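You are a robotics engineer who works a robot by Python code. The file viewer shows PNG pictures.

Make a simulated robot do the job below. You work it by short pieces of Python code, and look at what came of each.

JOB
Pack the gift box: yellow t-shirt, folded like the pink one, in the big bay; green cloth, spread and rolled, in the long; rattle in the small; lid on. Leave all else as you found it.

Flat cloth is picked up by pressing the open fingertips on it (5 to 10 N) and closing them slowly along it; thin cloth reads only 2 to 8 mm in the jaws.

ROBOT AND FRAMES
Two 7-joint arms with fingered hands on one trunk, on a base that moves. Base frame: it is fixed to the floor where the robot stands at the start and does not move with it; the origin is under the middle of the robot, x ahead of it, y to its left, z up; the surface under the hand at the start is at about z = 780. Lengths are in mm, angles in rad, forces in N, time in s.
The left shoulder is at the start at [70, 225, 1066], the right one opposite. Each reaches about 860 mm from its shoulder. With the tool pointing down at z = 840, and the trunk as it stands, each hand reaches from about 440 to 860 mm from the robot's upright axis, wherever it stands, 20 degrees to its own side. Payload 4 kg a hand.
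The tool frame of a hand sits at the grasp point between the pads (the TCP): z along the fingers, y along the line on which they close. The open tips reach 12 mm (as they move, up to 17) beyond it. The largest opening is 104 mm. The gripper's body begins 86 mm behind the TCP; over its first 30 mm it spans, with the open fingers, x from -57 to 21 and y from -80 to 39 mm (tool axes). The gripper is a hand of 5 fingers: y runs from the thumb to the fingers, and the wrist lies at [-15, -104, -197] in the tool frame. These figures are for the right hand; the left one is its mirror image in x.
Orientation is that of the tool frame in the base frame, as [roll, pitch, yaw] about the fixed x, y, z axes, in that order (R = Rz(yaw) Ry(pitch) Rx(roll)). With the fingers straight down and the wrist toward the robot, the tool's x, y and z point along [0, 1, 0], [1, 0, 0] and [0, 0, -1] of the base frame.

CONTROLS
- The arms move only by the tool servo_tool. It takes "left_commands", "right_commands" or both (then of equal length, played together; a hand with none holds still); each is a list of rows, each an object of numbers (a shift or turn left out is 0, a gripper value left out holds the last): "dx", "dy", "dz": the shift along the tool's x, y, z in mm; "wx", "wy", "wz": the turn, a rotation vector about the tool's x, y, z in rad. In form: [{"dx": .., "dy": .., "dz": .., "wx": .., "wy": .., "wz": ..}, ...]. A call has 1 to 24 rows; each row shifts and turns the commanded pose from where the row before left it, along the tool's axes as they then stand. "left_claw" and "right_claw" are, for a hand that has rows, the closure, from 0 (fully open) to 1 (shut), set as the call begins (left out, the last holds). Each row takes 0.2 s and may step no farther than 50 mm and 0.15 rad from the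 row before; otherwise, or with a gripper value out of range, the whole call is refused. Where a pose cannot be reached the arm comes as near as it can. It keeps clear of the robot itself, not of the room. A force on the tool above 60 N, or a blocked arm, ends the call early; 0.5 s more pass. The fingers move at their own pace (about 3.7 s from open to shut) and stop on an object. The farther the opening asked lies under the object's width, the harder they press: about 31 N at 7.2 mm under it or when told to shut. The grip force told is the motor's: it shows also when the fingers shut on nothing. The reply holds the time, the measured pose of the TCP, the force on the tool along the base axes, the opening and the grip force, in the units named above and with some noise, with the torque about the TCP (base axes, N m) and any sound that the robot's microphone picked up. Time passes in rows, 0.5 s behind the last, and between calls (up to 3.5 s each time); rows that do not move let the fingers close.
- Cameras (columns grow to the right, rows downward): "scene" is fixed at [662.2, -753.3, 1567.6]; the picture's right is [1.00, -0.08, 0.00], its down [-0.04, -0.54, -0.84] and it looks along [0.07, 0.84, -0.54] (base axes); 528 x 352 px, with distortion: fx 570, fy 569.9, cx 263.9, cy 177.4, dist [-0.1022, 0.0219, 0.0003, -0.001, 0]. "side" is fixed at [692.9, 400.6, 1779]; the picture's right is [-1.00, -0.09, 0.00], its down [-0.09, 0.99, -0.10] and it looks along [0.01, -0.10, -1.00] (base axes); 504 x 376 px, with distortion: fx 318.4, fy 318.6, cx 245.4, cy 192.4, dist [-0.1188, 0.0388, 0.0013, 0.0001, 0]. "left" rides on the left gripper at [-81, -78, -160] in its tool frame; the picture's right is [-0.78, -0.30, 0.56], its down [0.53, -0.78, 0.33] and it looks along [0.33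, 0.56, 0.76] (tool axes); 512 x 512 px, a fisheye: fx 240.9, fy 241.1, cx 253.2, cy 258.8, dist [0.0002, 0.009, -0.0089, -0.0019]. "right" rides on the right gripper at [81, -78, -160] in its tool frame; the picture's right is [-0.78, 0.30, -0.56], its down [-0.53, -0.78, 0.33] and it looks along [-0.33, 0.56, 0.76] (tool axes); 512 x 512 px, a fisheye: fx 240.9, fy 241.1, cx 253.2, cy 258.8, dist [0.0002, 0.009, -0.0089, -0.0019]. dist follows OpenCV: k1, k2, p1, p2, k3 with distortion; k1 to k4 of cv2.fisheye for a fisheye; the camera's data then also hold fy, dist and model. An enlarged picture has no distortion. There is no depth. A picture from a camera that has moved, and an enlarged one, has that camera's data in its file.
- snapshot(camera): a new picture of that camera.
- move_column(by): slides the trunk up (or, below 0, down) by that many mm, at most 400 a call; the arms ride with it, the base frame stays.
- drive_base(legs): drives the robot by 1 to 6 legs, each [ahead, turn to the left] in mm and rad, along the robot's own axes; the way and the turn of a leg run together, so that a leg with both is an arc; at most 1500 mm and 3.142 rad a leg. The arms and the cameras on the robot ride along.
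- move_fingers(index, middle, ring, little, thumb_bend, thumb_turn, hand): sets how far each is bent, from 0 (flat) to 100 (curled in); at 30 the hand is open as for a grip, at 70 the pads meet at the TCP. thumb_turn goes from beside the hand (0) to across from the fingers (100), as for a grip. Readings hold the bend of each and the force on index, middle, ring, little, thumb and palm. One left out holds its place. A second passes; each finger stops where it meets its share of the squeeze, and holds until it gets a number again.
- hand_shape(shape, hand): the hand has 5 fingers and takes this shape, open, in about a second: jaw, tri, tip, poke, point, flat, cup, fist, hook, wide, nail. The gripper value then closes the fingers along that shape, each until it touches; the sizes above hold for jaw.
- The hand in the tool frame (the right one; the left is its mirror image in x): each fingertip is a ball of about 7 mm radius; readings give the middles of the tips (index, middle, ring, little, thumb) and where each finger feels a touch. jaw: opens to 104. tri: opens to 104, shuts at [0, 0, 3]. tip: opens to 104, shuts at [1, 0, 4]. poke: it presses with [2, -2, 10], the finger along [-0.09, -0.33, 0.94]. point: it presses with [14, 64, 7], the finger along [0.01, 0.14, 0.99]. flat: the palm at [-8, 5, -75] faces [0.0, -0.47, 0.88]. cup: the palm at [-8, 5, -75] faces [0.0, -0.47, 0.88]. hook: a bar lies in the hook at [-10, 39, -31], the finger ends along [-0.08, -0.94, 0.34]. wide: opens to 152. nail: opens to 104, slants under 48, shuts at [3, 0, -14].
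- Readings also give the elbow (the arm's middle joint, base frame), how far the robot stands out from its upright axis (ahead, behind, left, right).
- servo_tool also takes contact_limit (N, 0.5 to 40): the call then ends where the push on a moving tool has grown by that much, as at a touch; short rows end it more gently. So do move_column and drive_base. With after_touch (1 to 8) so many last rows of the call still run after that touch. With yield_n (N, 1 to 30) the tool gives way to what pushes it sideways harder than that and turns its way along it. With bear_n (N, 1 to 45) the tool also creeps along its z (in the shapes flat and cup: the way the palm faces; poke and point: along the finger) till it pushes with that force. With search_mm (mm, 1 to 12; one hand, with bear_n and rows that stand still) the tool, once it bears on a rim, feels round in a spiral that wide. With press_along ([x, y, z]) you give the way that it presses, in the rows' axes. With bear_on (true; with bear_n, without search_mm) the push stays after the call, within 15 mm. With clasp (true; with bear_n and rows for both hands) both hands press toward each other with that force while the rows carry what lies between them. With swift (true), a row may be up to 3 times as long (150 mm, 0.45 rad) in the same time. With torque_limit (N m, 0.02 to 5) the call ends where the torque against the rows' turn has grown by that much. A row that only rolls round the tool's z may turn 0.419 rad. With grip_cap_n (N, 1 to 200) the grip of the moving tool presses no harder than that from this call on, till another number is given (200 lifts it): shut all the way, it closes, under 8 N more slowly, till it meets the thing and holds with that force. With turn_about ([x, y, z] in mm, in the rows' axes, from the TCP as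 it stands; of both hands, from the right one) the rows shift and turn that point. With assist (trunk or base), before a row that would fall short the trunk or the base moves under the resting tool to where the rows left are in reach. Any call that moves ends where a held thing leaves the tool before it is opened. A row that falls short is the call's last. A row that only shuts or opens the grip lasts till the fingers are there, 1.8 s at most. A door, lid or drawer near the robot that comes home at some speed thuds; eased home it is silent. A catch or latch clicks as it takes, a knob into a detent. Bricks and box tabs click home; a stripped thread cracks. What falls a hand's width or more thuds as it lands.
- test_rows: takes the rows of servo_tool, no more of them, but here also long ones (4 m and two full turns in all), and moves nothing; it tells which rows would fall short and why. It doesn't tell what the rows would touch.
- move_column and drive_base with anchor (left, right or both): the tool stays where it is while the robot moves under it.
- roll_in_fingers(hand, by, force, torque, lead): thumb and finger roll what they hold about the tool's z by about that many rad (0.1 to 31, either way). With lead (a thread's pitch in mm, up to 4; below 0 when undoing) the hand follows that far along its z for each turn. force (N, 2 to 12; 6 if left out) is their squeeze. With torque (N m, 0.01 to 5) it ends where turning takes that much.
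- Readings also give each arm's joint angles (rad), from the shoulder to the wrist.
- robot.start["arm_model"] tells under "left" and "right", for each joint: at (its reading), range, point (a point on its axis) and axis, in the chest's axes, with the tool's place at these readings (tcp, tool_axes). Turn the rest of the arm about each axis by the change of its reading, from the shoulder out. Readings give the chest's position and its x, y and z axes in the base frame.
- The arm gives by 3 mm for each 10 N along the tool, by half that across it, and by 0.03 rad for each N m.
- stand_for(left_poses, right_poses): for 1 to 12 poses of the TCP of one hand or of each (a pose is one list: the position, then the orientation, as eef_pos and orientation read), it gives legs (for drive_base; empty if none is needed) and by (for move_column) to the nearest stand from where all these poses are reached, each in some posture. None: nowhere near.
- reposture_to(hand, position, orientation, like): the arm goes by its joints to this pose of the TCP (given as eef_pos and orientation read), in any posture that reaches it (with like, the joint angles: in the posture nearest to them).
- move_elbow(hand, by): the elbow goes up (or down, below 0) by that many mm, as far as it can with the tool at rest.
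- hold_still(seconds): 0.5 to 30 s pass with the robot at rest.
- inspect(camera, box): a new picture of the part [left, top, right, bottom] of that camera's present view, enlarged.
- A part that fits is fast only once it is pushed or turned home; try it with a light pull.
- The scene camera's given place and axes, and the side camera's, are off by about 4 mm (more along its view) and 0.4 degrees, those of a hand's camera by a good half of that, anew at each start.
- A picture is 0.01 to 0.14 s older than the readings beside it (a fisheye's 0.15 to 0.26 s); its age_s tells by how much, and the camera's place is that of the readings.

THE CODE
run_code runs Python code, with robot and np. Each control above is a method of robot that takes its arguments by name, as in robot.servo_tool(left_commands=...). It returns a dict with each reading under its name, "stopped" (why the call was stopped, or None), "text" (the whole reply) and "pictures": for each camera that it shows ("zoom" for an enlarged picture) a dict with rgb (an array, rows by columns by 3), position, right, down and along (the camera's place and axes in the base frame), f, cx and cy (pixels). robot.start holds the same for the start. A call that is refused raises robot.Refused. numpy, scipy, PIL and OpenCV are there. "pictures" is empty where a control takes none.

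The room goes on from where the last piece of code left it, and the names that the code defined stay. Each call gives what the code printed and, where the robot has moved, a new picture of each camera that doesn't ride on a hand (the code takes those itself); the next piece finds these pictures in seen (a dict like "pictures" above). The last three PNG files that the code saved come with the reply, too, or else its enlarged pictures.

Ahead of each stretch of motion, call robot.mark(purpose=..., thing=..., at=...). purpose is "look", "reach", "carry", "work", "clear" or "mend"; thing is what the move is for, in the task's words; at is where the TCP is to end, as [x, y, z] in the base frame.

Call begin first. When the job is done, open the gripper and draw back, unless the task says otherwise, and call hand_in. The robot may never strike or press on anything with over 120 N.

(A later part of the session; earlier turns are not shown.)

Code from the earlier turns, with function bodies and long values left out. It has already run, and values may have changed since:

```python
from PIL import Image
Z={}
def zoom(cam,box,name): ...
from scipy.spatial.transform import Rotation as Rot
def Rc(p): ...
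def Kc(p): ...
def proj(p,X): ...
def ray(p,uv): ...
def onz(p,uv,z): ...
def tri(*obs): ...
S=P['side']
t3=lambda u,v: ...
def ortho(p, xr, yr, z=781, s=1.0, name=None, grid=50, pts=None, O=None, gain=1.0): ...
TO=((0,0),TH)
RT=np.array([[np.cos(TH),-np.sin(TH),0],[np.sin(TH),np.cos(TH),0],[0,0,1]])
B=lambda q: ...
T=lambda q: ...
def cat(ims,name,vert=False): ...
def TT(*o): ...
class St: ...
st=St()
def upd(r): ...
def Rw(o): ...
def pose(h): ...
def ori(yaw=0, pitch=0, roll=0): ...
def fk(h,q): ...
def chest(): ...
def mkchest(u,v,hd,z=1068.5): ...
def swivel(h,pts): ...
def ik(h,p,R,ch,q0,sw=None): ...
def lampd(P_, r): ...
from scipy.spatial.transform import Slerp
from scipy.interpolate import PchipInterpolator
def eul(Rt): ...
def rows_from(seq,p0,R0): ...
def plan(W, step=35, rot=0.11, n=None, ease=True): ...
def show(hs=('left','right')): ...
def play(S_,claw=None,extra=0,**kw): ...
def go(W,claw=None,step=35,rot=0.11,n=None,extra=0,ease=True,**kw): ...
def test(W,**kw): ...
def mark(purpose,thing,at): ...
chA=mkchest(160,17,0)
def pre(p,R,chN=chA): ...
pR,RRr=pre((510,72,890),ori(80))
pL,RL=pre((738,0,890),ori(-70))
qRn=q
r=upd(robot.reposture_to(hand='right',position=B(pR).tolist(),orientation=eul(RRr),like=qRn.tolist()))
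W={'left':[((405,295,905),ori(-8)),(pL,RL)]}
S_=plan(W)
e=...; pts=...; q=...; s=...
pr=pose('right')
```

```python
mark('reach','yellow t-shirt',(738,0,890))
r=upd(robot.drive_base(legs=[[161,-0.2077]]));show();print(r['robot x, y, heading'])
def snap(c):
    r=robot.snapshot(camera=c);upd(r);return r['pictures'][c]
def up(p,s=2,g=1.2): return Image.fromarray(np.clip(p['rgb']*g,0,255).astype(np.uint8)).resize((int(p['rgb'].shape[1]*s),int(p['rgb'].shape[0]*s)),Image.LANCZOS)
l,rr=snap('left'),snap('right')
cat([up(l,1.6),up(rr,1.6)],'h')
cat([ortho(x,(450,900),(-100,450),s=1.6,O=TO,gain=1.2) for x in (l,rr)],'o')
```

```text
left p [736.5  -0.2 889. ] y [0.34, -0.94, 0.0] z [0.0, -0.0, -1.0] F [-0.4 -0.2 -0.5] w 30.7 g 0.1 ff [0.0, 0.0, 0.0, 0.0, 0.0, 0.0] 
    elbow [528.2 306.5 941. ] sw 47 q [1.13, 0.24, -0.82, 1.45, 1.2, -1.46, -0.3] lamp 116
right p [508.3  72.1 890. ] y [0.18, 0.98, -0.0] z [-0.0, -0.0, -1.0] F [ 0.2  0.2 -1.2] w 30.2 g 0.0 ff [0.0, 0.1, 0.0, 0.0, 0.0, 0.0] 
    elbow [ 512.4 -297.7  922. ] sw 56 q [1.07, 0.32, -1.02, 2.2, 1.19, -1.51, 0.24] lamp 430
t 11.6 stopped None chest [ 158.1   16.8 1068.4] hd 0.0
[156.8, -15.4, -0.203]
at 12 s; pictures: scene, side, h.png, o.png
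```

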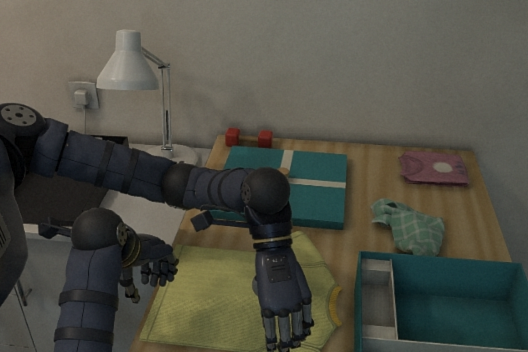

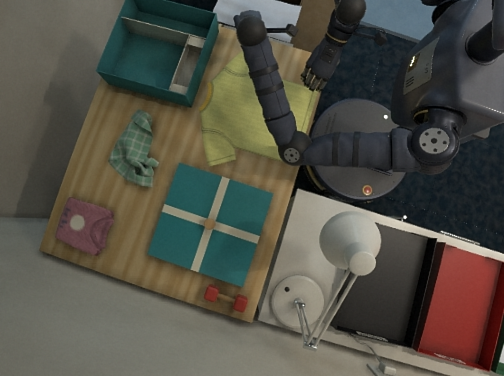

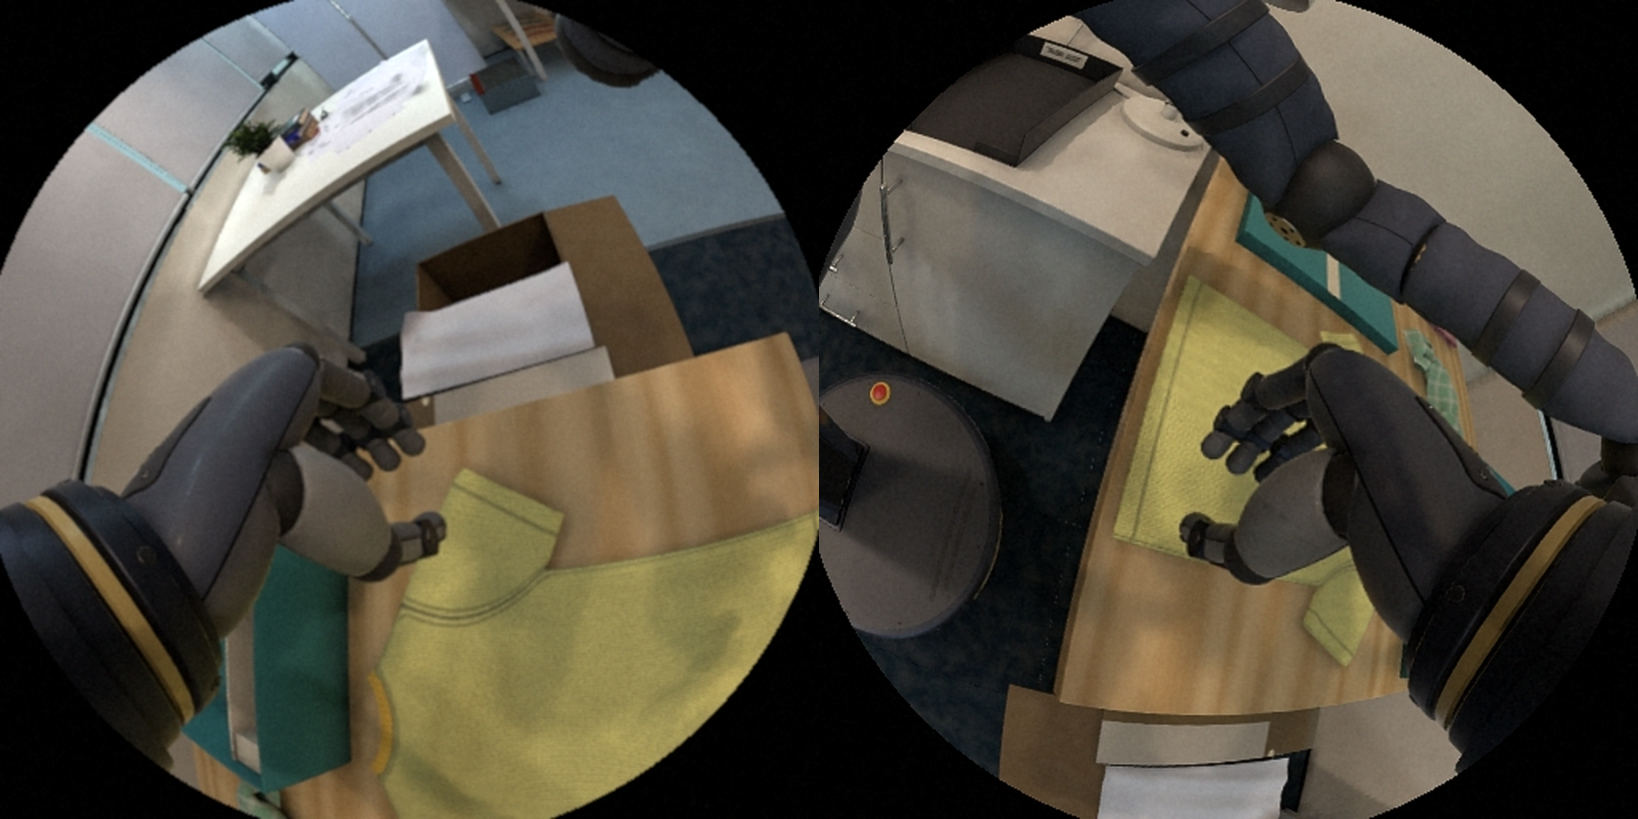

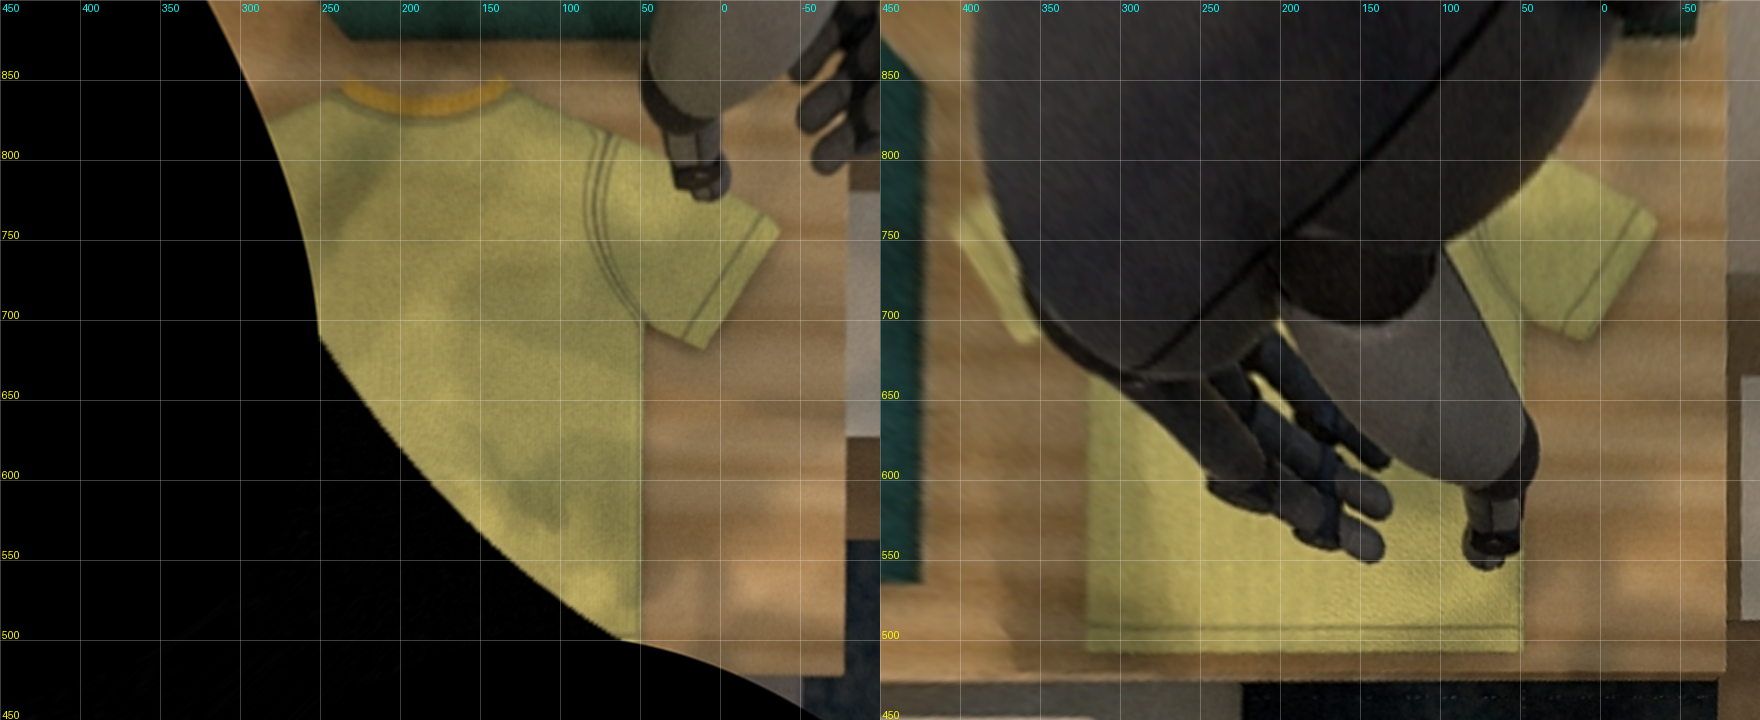

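```python
gR=np.array([509,68,799.]);gL=np.array([738,0,799.])
mark('reach','yellow t-shirt',gL)
go({'right':[(gR+[0,0,25],ori(55)),(gR,ori(55))],'left':[(gL+[0,0,25],ori(-80)),(gL,ori(-80))]},step=22);show()
def still(hs,n,claw=None,**kw):
    a={h+'_commands':[{'dx':0.}]*n for h in hs}
    for h,c in (claw or {}).items():a[h+'_claw']=c
    r=upd(robot.servo_tool(**a,**kw))
    if r['stopped']:print('STOPPED',r['stopped'])
    for l in r['text'].split('\n'):
        if not l.startswith(('left_','right_','time_s','trunk','robot x','stands','chest')) and 'joints allow' not in l: print('  |',l)
    return r
still(['left','right'],6,bear_n=7);show()
def hz(h,name=None,pt=None,half=55):
    p=snap(h);c=proj(p,B(pose(h)[0] if pt is None else pt))[0]
    z=robot.inspect(camera=h,box=[int(max(0,c[0]-half)),int(max(0,c[1]-half)),int(min(512,c[0]+half)),int(min(512,c[1]+half))])['pictures']['zoom'];Z[h]=z
    return up(z,1.5,1.4)
cat([hz('left'),hz('right')],'h')
```

```text
| left joints allow a turn about the tool's z of: [1.047, -2.094]
  | right joints allow a turn about the tool's z of: [0.698, -3.84]
left p [739.1  -0.2 798.2] y [0.17, -0.99, -0.0] z [-0.0, -0.0, -1.0] F [ 0.8 -0.2  1.3] w 30.7 g 0.0 ff [0.0, 0.1, 0.0, 0.0, 0.0, 0.0] 
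    elbow [511.9 301.  905. ] sw 47 q [1.01, 0.23, -0.86, 1.32, 1.24, -1.37, -0.6] lamp 125
right p [509.1  68.2 798.3] y [0.57, 0.82, -0.0] z [-0.01, 0.0, -1.0] F [-1.  -0.1  1.7] w 30.2 g 0.0 ff [0.0, 0.0, 0.0, 0.1, 0.0, 0.0] 
    elbow [ 473.1 -310.1  867. ] sw 55 q [0.87, 0.37, -1.21, 2.28, 0.68, -1.5, 0.63] lamp 420
t 13.1 stopped None chest [ 158.9   16.5 1068.5] hd -0.0
left p [738.3  -0.8 794.3] y [0.17, -0.98, 0.0] z [0.0, -0.0, -1.0] F [0.7 0.8 6.5] w 29.4 g 0.0 ff [0.0, 0.0, 0.0, 0.0, 0.0, 0.0] 
    elbow [510.  300.6 903. ] sw 47 q [1.0, 0.23, -0.86, 1.32, 1.23, -1.36, -0.61] lamp 126
right p [509.2  68.4 793.2] y [0.57, 0.82, 0.0] z [0.0, 0.0, -1.0] F [-0.5  0.5  4.7] w 31.0 g 0.0 ff [0.0, 0.1, 0.0, 0.0, 0.0, 0.1] 
    elbow [ 470.4 -311.7  865. ] sw 55 q [0.86, 0.38, -1.22, 2.27, 0.66, -1.49, 0.62] lamp 421
t 14.8 stopped None chest [ 158.    16.5 1068.6] hd -0.0
at 15 s; pictures: scene, side, h.png
```

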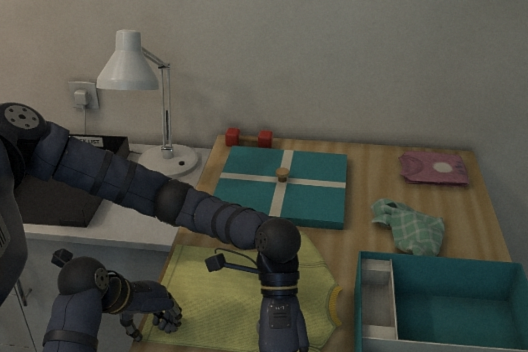

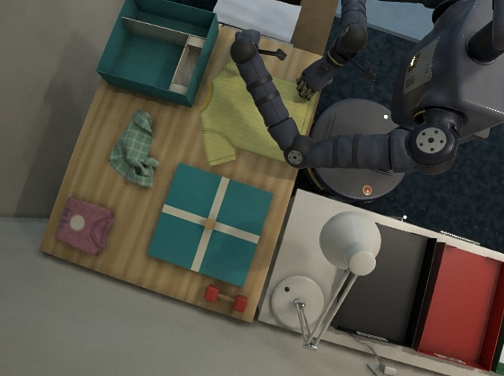

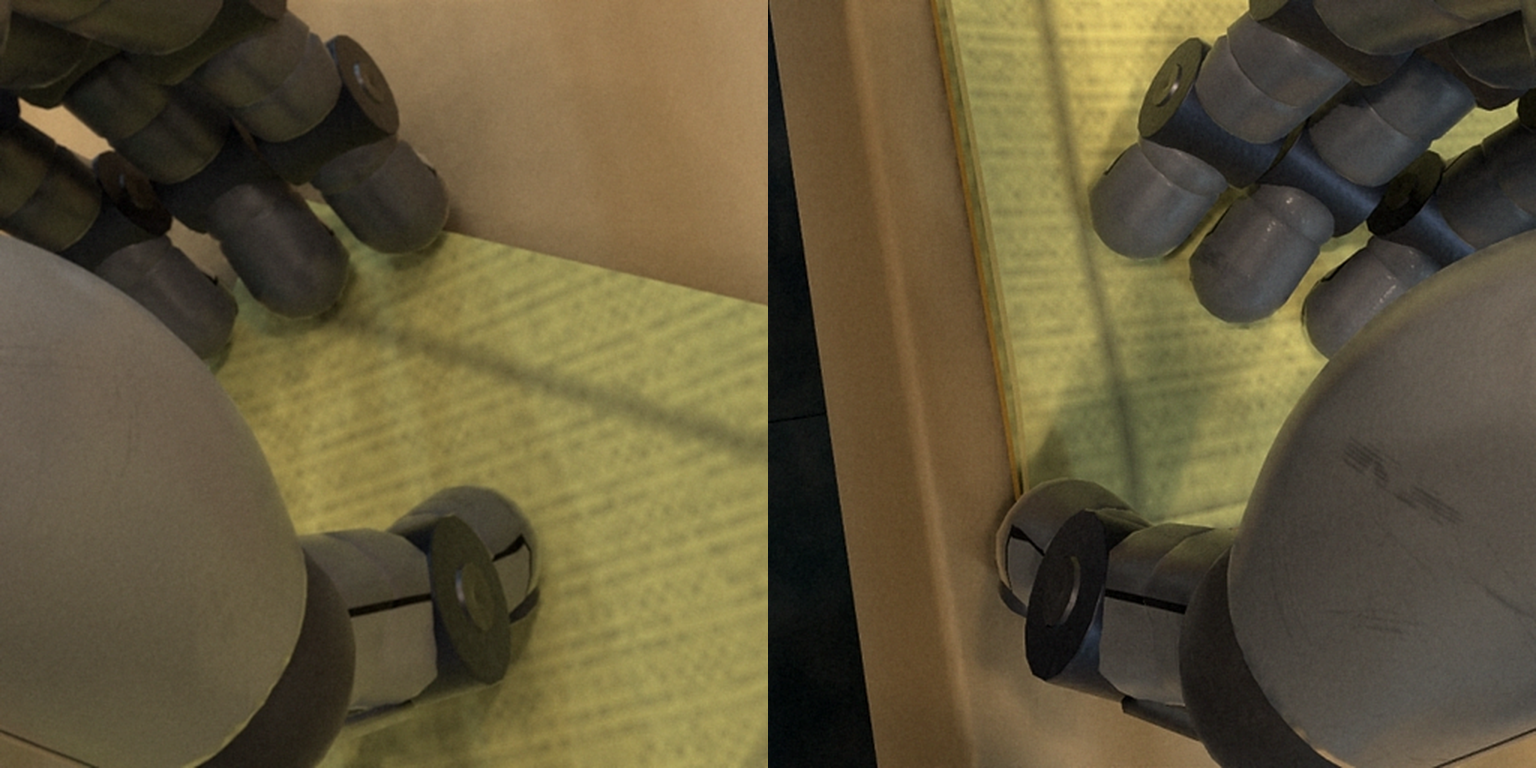

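```python
def raw(**a):
    r=upd(robot.servo_tool(**a))
    if r['stopped']:print('STOPPED',r['stopped'])
    for l in r['text'].split('\n'):
        if not l.startswith(('left_','right_','time_s','trunk','robot x','stands','chest')) and 'joints allow' not in l: print('  |',l)
    return r
mark('work','yellow t-shirt',gL)
raw(left_commands=[{'dy':-2.}]*5+[{'dy':0.}]*5,right_commands=[{'dy':2.}]*5+[{'dy':0.}]*5,left_claw=1,right_claw=1,bear_n=7);show()
print(st.r['left_fingertips'],st.r['right_fingertips'])
cat([hz('left'),hz('right')],'h')
```

```text
left p [736.3   9.1 794.2] y [0.17, -0.98, 0.0] z [0.0, -0.0, -1.0] F [-1.   0.5  6. ] w 0.0 g 30.7 ff [0.0, 0.0, 0.0, 0.1, 0.0, 0.1] 
    elbow [507.1 309.2 901. ] sw 47 q [1.0, 0.25, -0.85, 1.34, 1.24, -1.36, -0.61] lamp 123
right p [514.2  76.3 792.5] y [0.57, 0.82, 0.0] z [-0.0, 0.0, -1.0] F [-1.1 -0.2  5.8] w 0.0 g 31.1 ff [0.1, 0.0, 0.1, 0.0, 0.0, 0.0] 
    elbow [ 472.9 -304.   865. ] sw 55 q [0.86, 0.35, -1.22, 2.24, 0.66, -1.48, 0.62] lamp 414
t 17.3 stopped None chest [ 157.7   16.6 1068.5] hd -0.0
[[-6.9, 2.6, 4.3], [10.2, 3.0, 4.1], [28.4, 0.2, 1.4], [42.7, 1.2, -11.8], [0.2, -7.2, 3.0]] [[6.8, -0.1, 2.6], [-9.4, 0.8, 3.3], [-27.1, -0.4, 1.0], [-42.8, 1.7, -12.1], [-0.8, 4.7, -0.4]]
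at 17 s; pictures: scene, side, h.png
```

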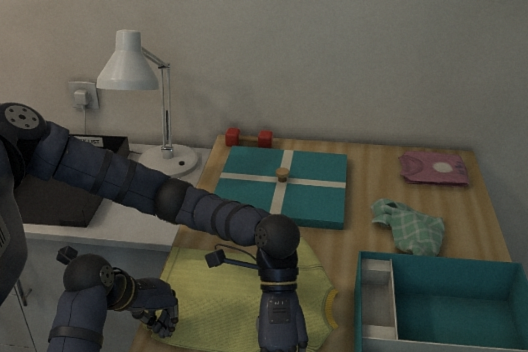

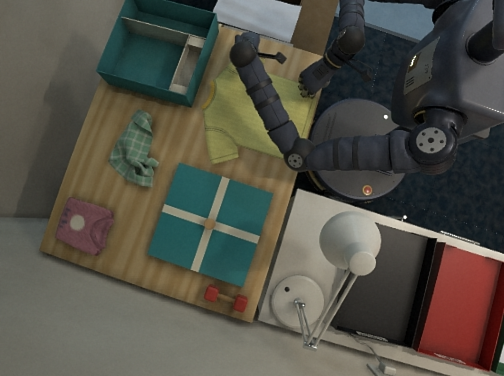

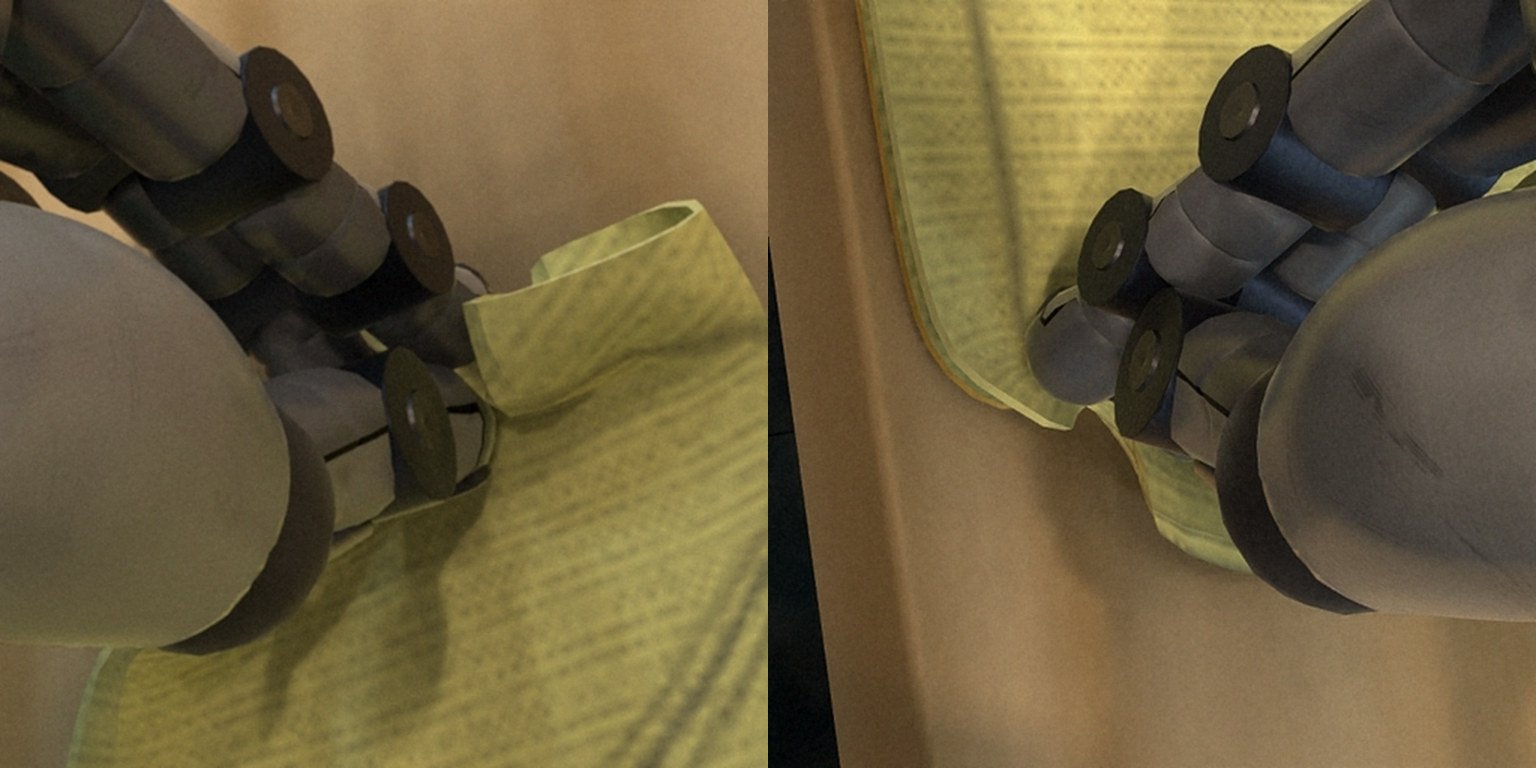

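```python
SIDE_OFF=np.array([-2.5,4.5,0])  # side camera -> hand cameras, table axes
def sidez(ur,vr,z=783):
    uv=proj(S,[B((u,v,z)) for u in ur for v in vr]);b=[int(max(0,uv[:,0].min())),int(max(0,uv[:,1].min())),int(min(504,uv[:,0].max())),int(min(376,uv[:,1].max()))]
    p=dict(robot.inspect(camera='side',box=b)['pictures']['zoom']);p['position']=p['position']+B(SIDE_OFF);return p
def maps(ur=(450,900),vr=(-100,450),z=783,s=1.3,cams=('side','left','right'),name='o',pts=None):
    ims=[]
    for c in cams:
        p=sidez(ur,vr,z) if c=='side' else snap(c);Z['m'+c]=p
        ims.append(ortho(p,ur,vr,z=z,s=s,O=TO,gain=1.25,pts=pts))
    cat(ims,name)
maps(s=1.15)
```

```text
at 17 s; pictures: o.png
```

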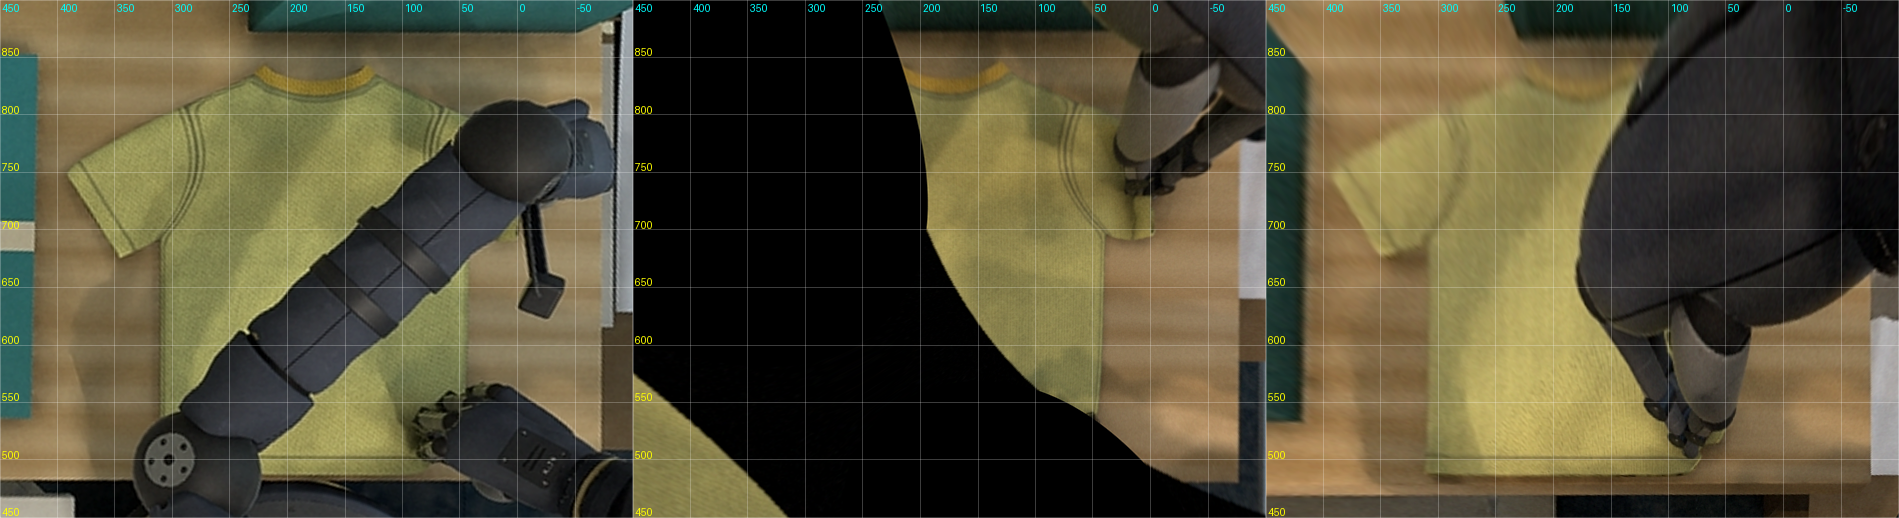

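```python
def arc(p0,pe,H,th):
    th=np.radians(th);p0=np.array(p0,float);pe=np.array(pe,float);s=(1-np.cos(th))/2
    return p0+(pe-p0)*s+np.array([0,0,H*np.sin(th)])
a0L,a0R=pose('left')[0],pose('right')[0]
eL=np.array([736,207,806.]);eR=np.array([514,146,801.])
mark('work','yellow t-shirt',eL)
ths=[20,40,65]
go({'left':[(arc(a0L,eL,80,t),ori(-80,25*t/180)) for t in ths],'right':[(arc(a0R,eR,32,t),ori(55,-20*t/180)) for t in ths]},step=16);show()
cat([hz('left',half=110),hz('right',half=110)],'h')
```

```text
| left joints allow a turn about the tool's z of: [2.269, -3.84]
  | right joints allow a turn about the tool's z of: [2.094, -3.665]
left p [736.7  66.3 865.4] y [0.17, -0.97, 0.15] z [0.02, -0.15, -0.99] F [0.5 0.2 0.3] w 0.0 g 30.9 ff [0.1, 0.0, 0.1, 0.0, 0.0, 0.0] 
    elbow [496.8 358.1 910. ] sw 44 q [1.0, 0.4, -0.68, 1.47, 1.41, -1.43, -0.65] lamp 99
right p [514.9  96.  822.4] y [0.57, 0.81, -0.13] z [-0.07, -0.11, -0.99] F [-1.5 -0.1 -0.5] w 0.0 g 2.9 ff [0.1, 0.0, 0.0, 0.0, 0.0, 0.0] 
    elbow [ 508.8 -256.6  897. ] sw 57 q [1.01, 0.2, -1.21, 2.13, 0.83, -1.65, 0.68] lamp 371
t 19.5 stopped None chest [ 159.    16.7 1067.8] hd -0.0
at 20 s; pictures: scene, side, h.png
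```

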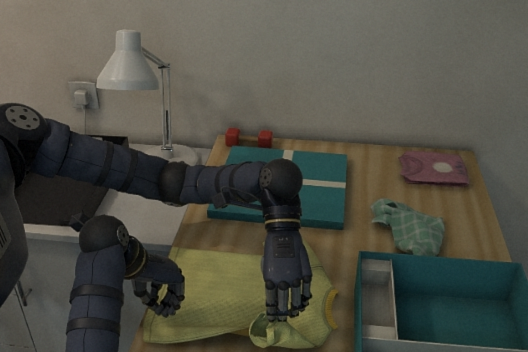

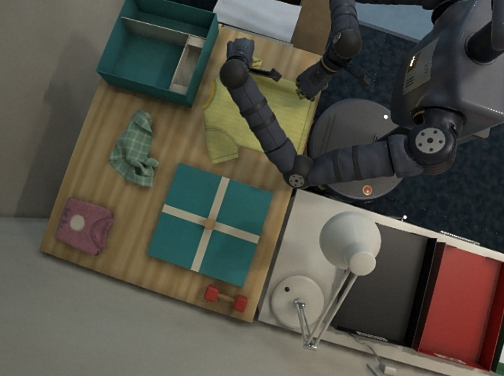

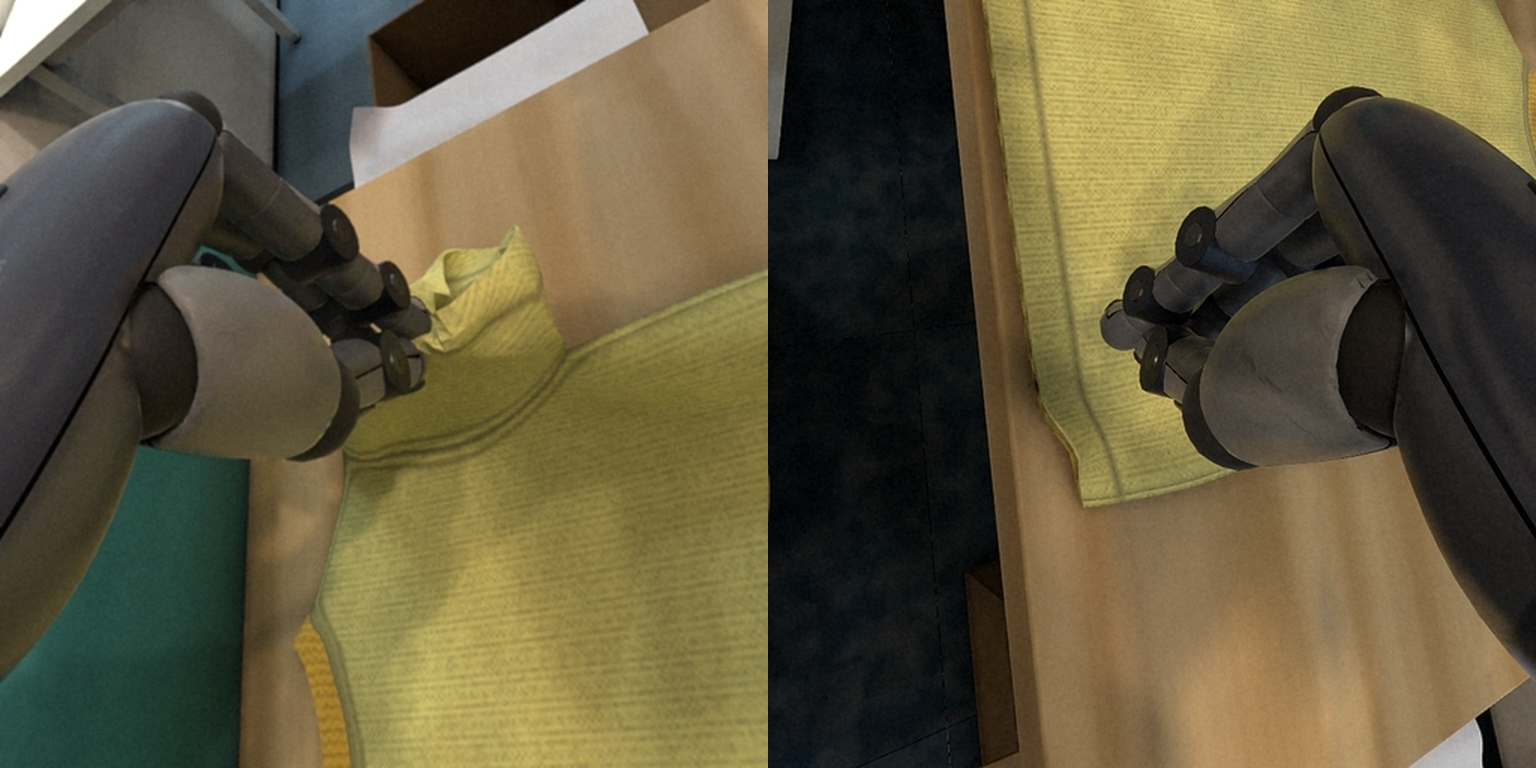

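```python
maps(s=1.15)
print(st.r['right_fingertips'])
ortho(Z['right'],(460,580),(10,150),z=783,s=6,O=TO,gain=1.3,name='o2',grid=10)
```

```text
[[8.9, 1.7, 4.0], [-12.3, 0.4, 3.2], [-27.2, 3.8, 1.0], [-42.0, 6.5, -11.7], [-1.5, 0.8, -2.1]]
at 20 s; pictures: o.png, o2.png
```

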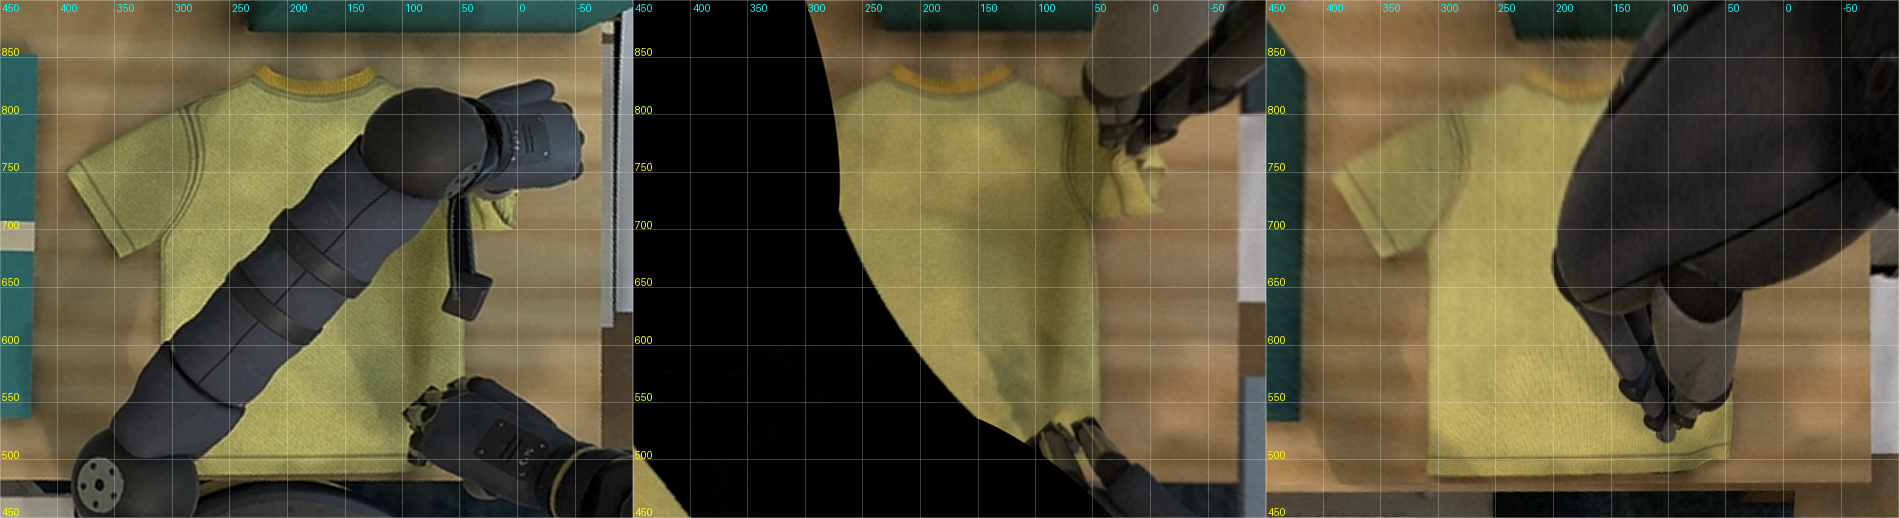

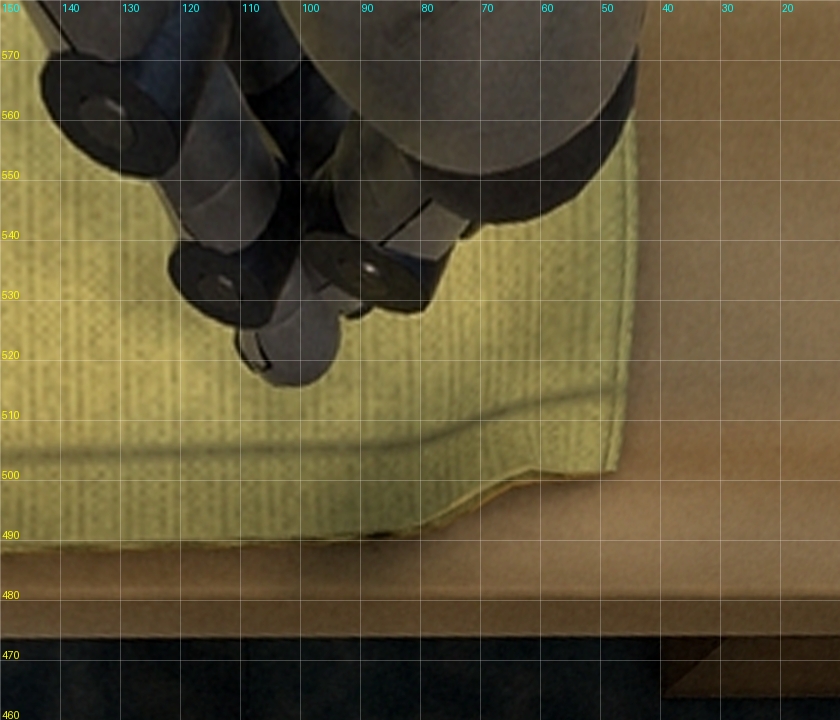

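```python
gR=np.array([518,75,798.])
mark('mend','yellow t-shirt',gR)
go({'right':[(gR+[0,2,16],ori(72,0)),(gR,ori(72,2))]},claw={'right':0.68},n=7,grip_cap_n=12)
still(['right'],7,bear_n=8);show(['right']);print(st.r['right_fingertips'])
a=hz('right')
raw(right_commands=[{'dy':1.5}]*6+[{'dy':0.}]*5,right_claw=1,bear_n=8,grip_cap_n=12);show(['right']);print(st.r['right_fingertips'])
cat([a,hz('right')],'h')
```

```text
| right joints allow a turn about the tool's z of: [1.047, -3.491]
right p [518.1  75.4 793.4] y [0.31, 0.95, 0.03] z [0.01, 0.03, -1.0] F [ 0.2 -0.9  7.3] w 34.6 g 0.1 ff [0.0, 0.0, 0.0, 0.0, 0.1, 0.0] 
    elbow [ 475. -324.  877.] sw 57 q [0.89, 0.41, -1.19, 2.18, 0.89, -1.31, 0.28] lamp 436
t 23.1 stopped None chest [ 158.4   16.5 1068. ] hd -0.0
[[5.7, 24.4, 4.4], [-11.8, 22.7, 2.8], [-27.4, 23.8, 0.2], [-42.0, 26.0, -12.0], [0.4, -24.4, 2.6]]
right p [520.6  84.6 791.7] y [0.31, 0.95, 0.04] z [0.01, 0.04, -1.0] F [-2.2 -2.8  8.6] w 10.6 g 11.7 ff [0.0, 0.0, 0.1, 0.1, 0.0, 0.0] 
    elbow [ 475.7 -317.7  874. ] sw 57 q [0.89, 0.39, -1.19, 2.16, 0.87, -1.29, 0.28] lamp 431
t 26.1 stopped None chest [ 158.1   16.4 1068. ] hd -0.0
[[5.8, 10.6, 3.2], [-10.5, 9.8, 1.7], [-26.9, 6.6, 0.1], [-42.6, 8.8, -12.3], [1.2, -6.0, 1.1]]
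at 26 s; pictures: scene, side, h.png
```

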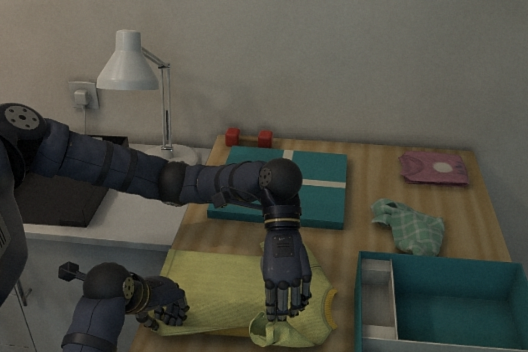

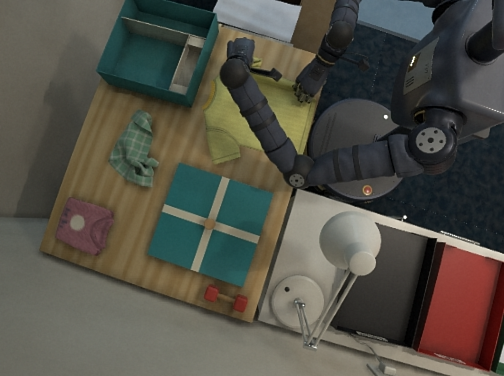

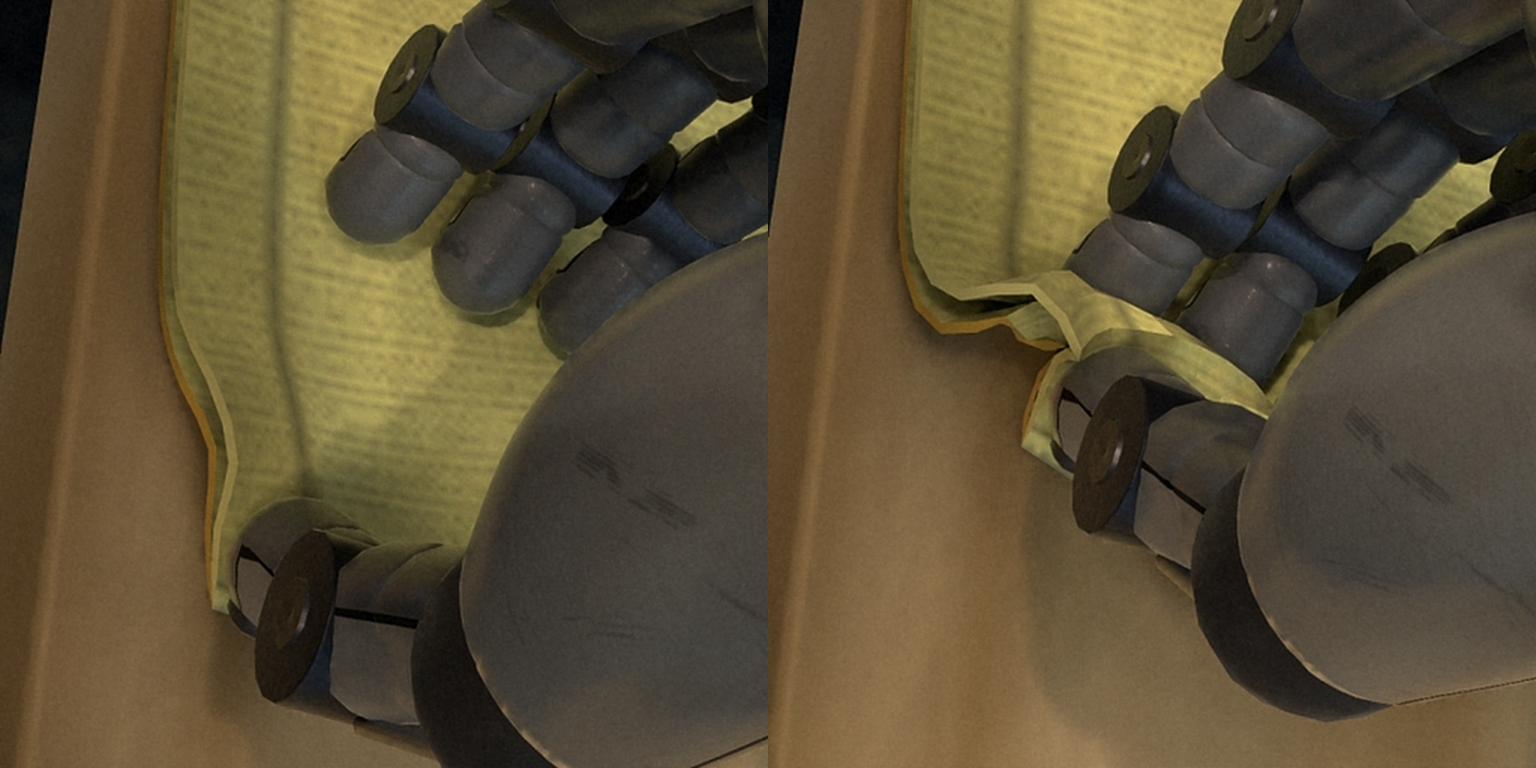

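```python
mark('work','yellow t-shirt',eL)
go({'left':[((736,72,868),ori(-80,10)),((736,85,873),ori(-80,11)),((736,118,880),ori(-80,14))],'right':[((520,85,798),ori(72,1)),((518,92,814),ori(74,-4)),((514,114,826),ori(78,-10))]},step=7);show();print(st.r['right_fingertips'])
cat([hz('left',half=130),hz('right',half=110)],'h')
```

```text
| left joints allow a turn about the tool's z of: [2.269, -3.491]
  | right joints allow a turn about the tool's z of: [2.094, -2.443]
left p [736.6 118.2 878.9] y [0.17, -0.95, 0.25] z [0.04, -0.24, -0.97] F [ 1.5 -0.1  0.4] w 0.0 g 31.1 ff [0.0, 0.0, 0.1, 0.1, 0.1, 0.0] 
    elbow [475.5 391.5 904. ] sw 42 q [0.94, 0.5, -0.57, 1.48, 1.53, -1.44, -0.76] lamp 85
right p [514.5 113.6 822.1] y [0.2, 0.96, -0.18] z [-0.04, -0.18, -0.98] F [-0.1  0.2 -1.3] w 8.2 g 12.5 ff [0.0, 0.1, 0.1, 0.0, 0.0, 0.1] 
    elbow [ 521.3 -242.7  915. ] sw 59 q [1.08, 0.16, -1.22, 1.98, 1.06, -1.53, 0.27] lamp 361
t 28.8 stopped None chest [ 158.8   16.5 1067.9] hd -0.0
[[5.1, 9.8, 3.1], [-10.9, 9.3, 2.7], [-27.4, 6.4, 0.2], [-42.6, 6.7, -12.4], [1.2, -5.9, 1.2]]
at 29 s; pictures: scene, side, h.png
```

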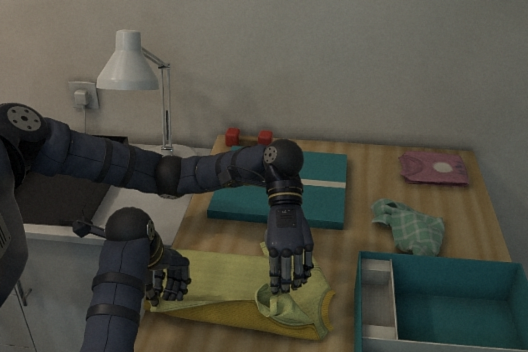

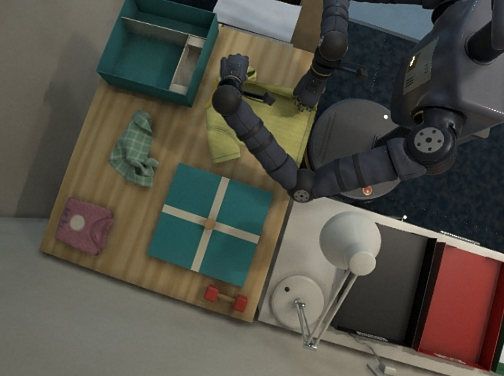

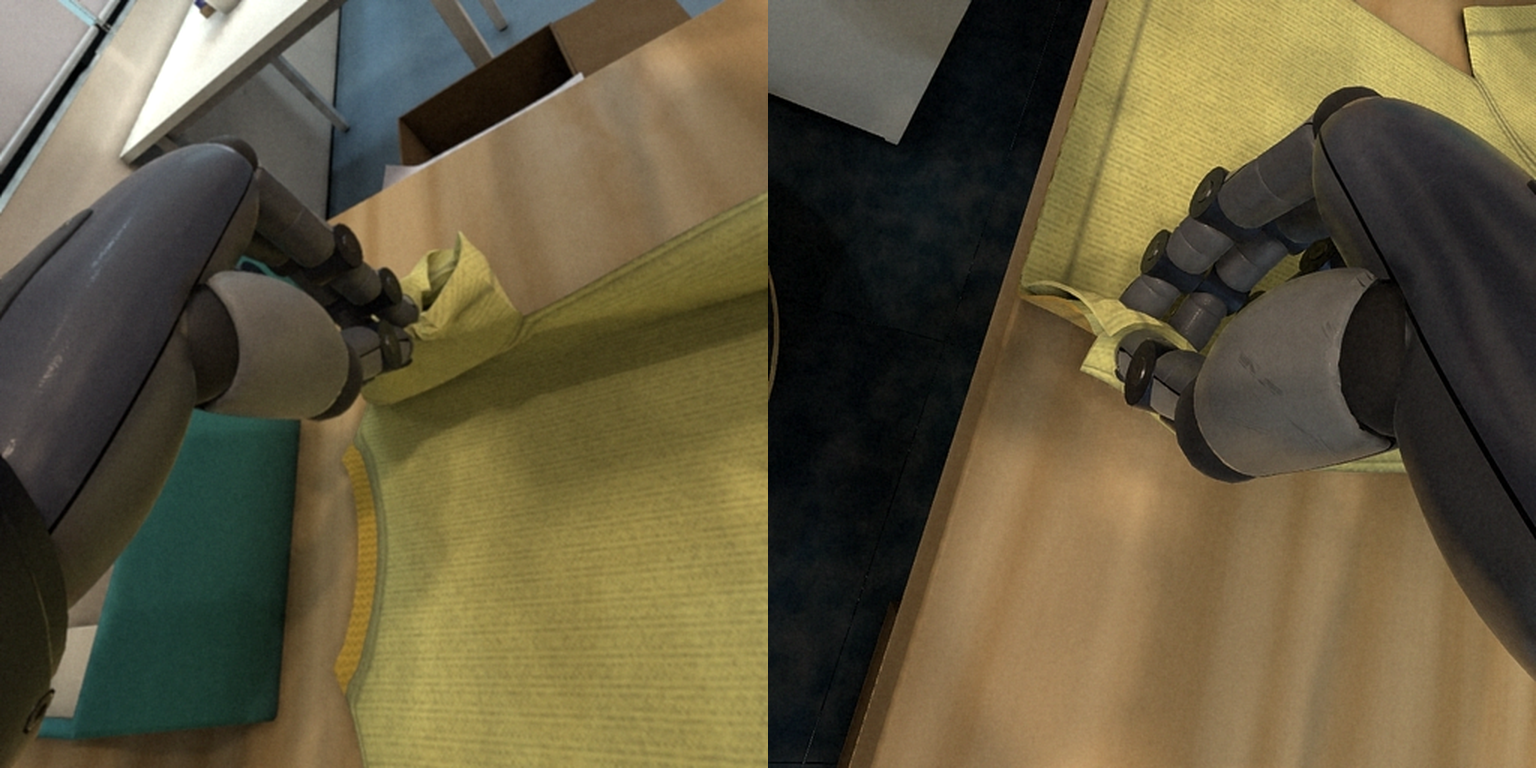

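```python
maps(s=1.15)
p=zoom('scene',[130,235,360,352],'sc');up(p,2.5,1.3).save('sc.png')
```

```text
at 29 s; pictures: o.png, sc.png
```

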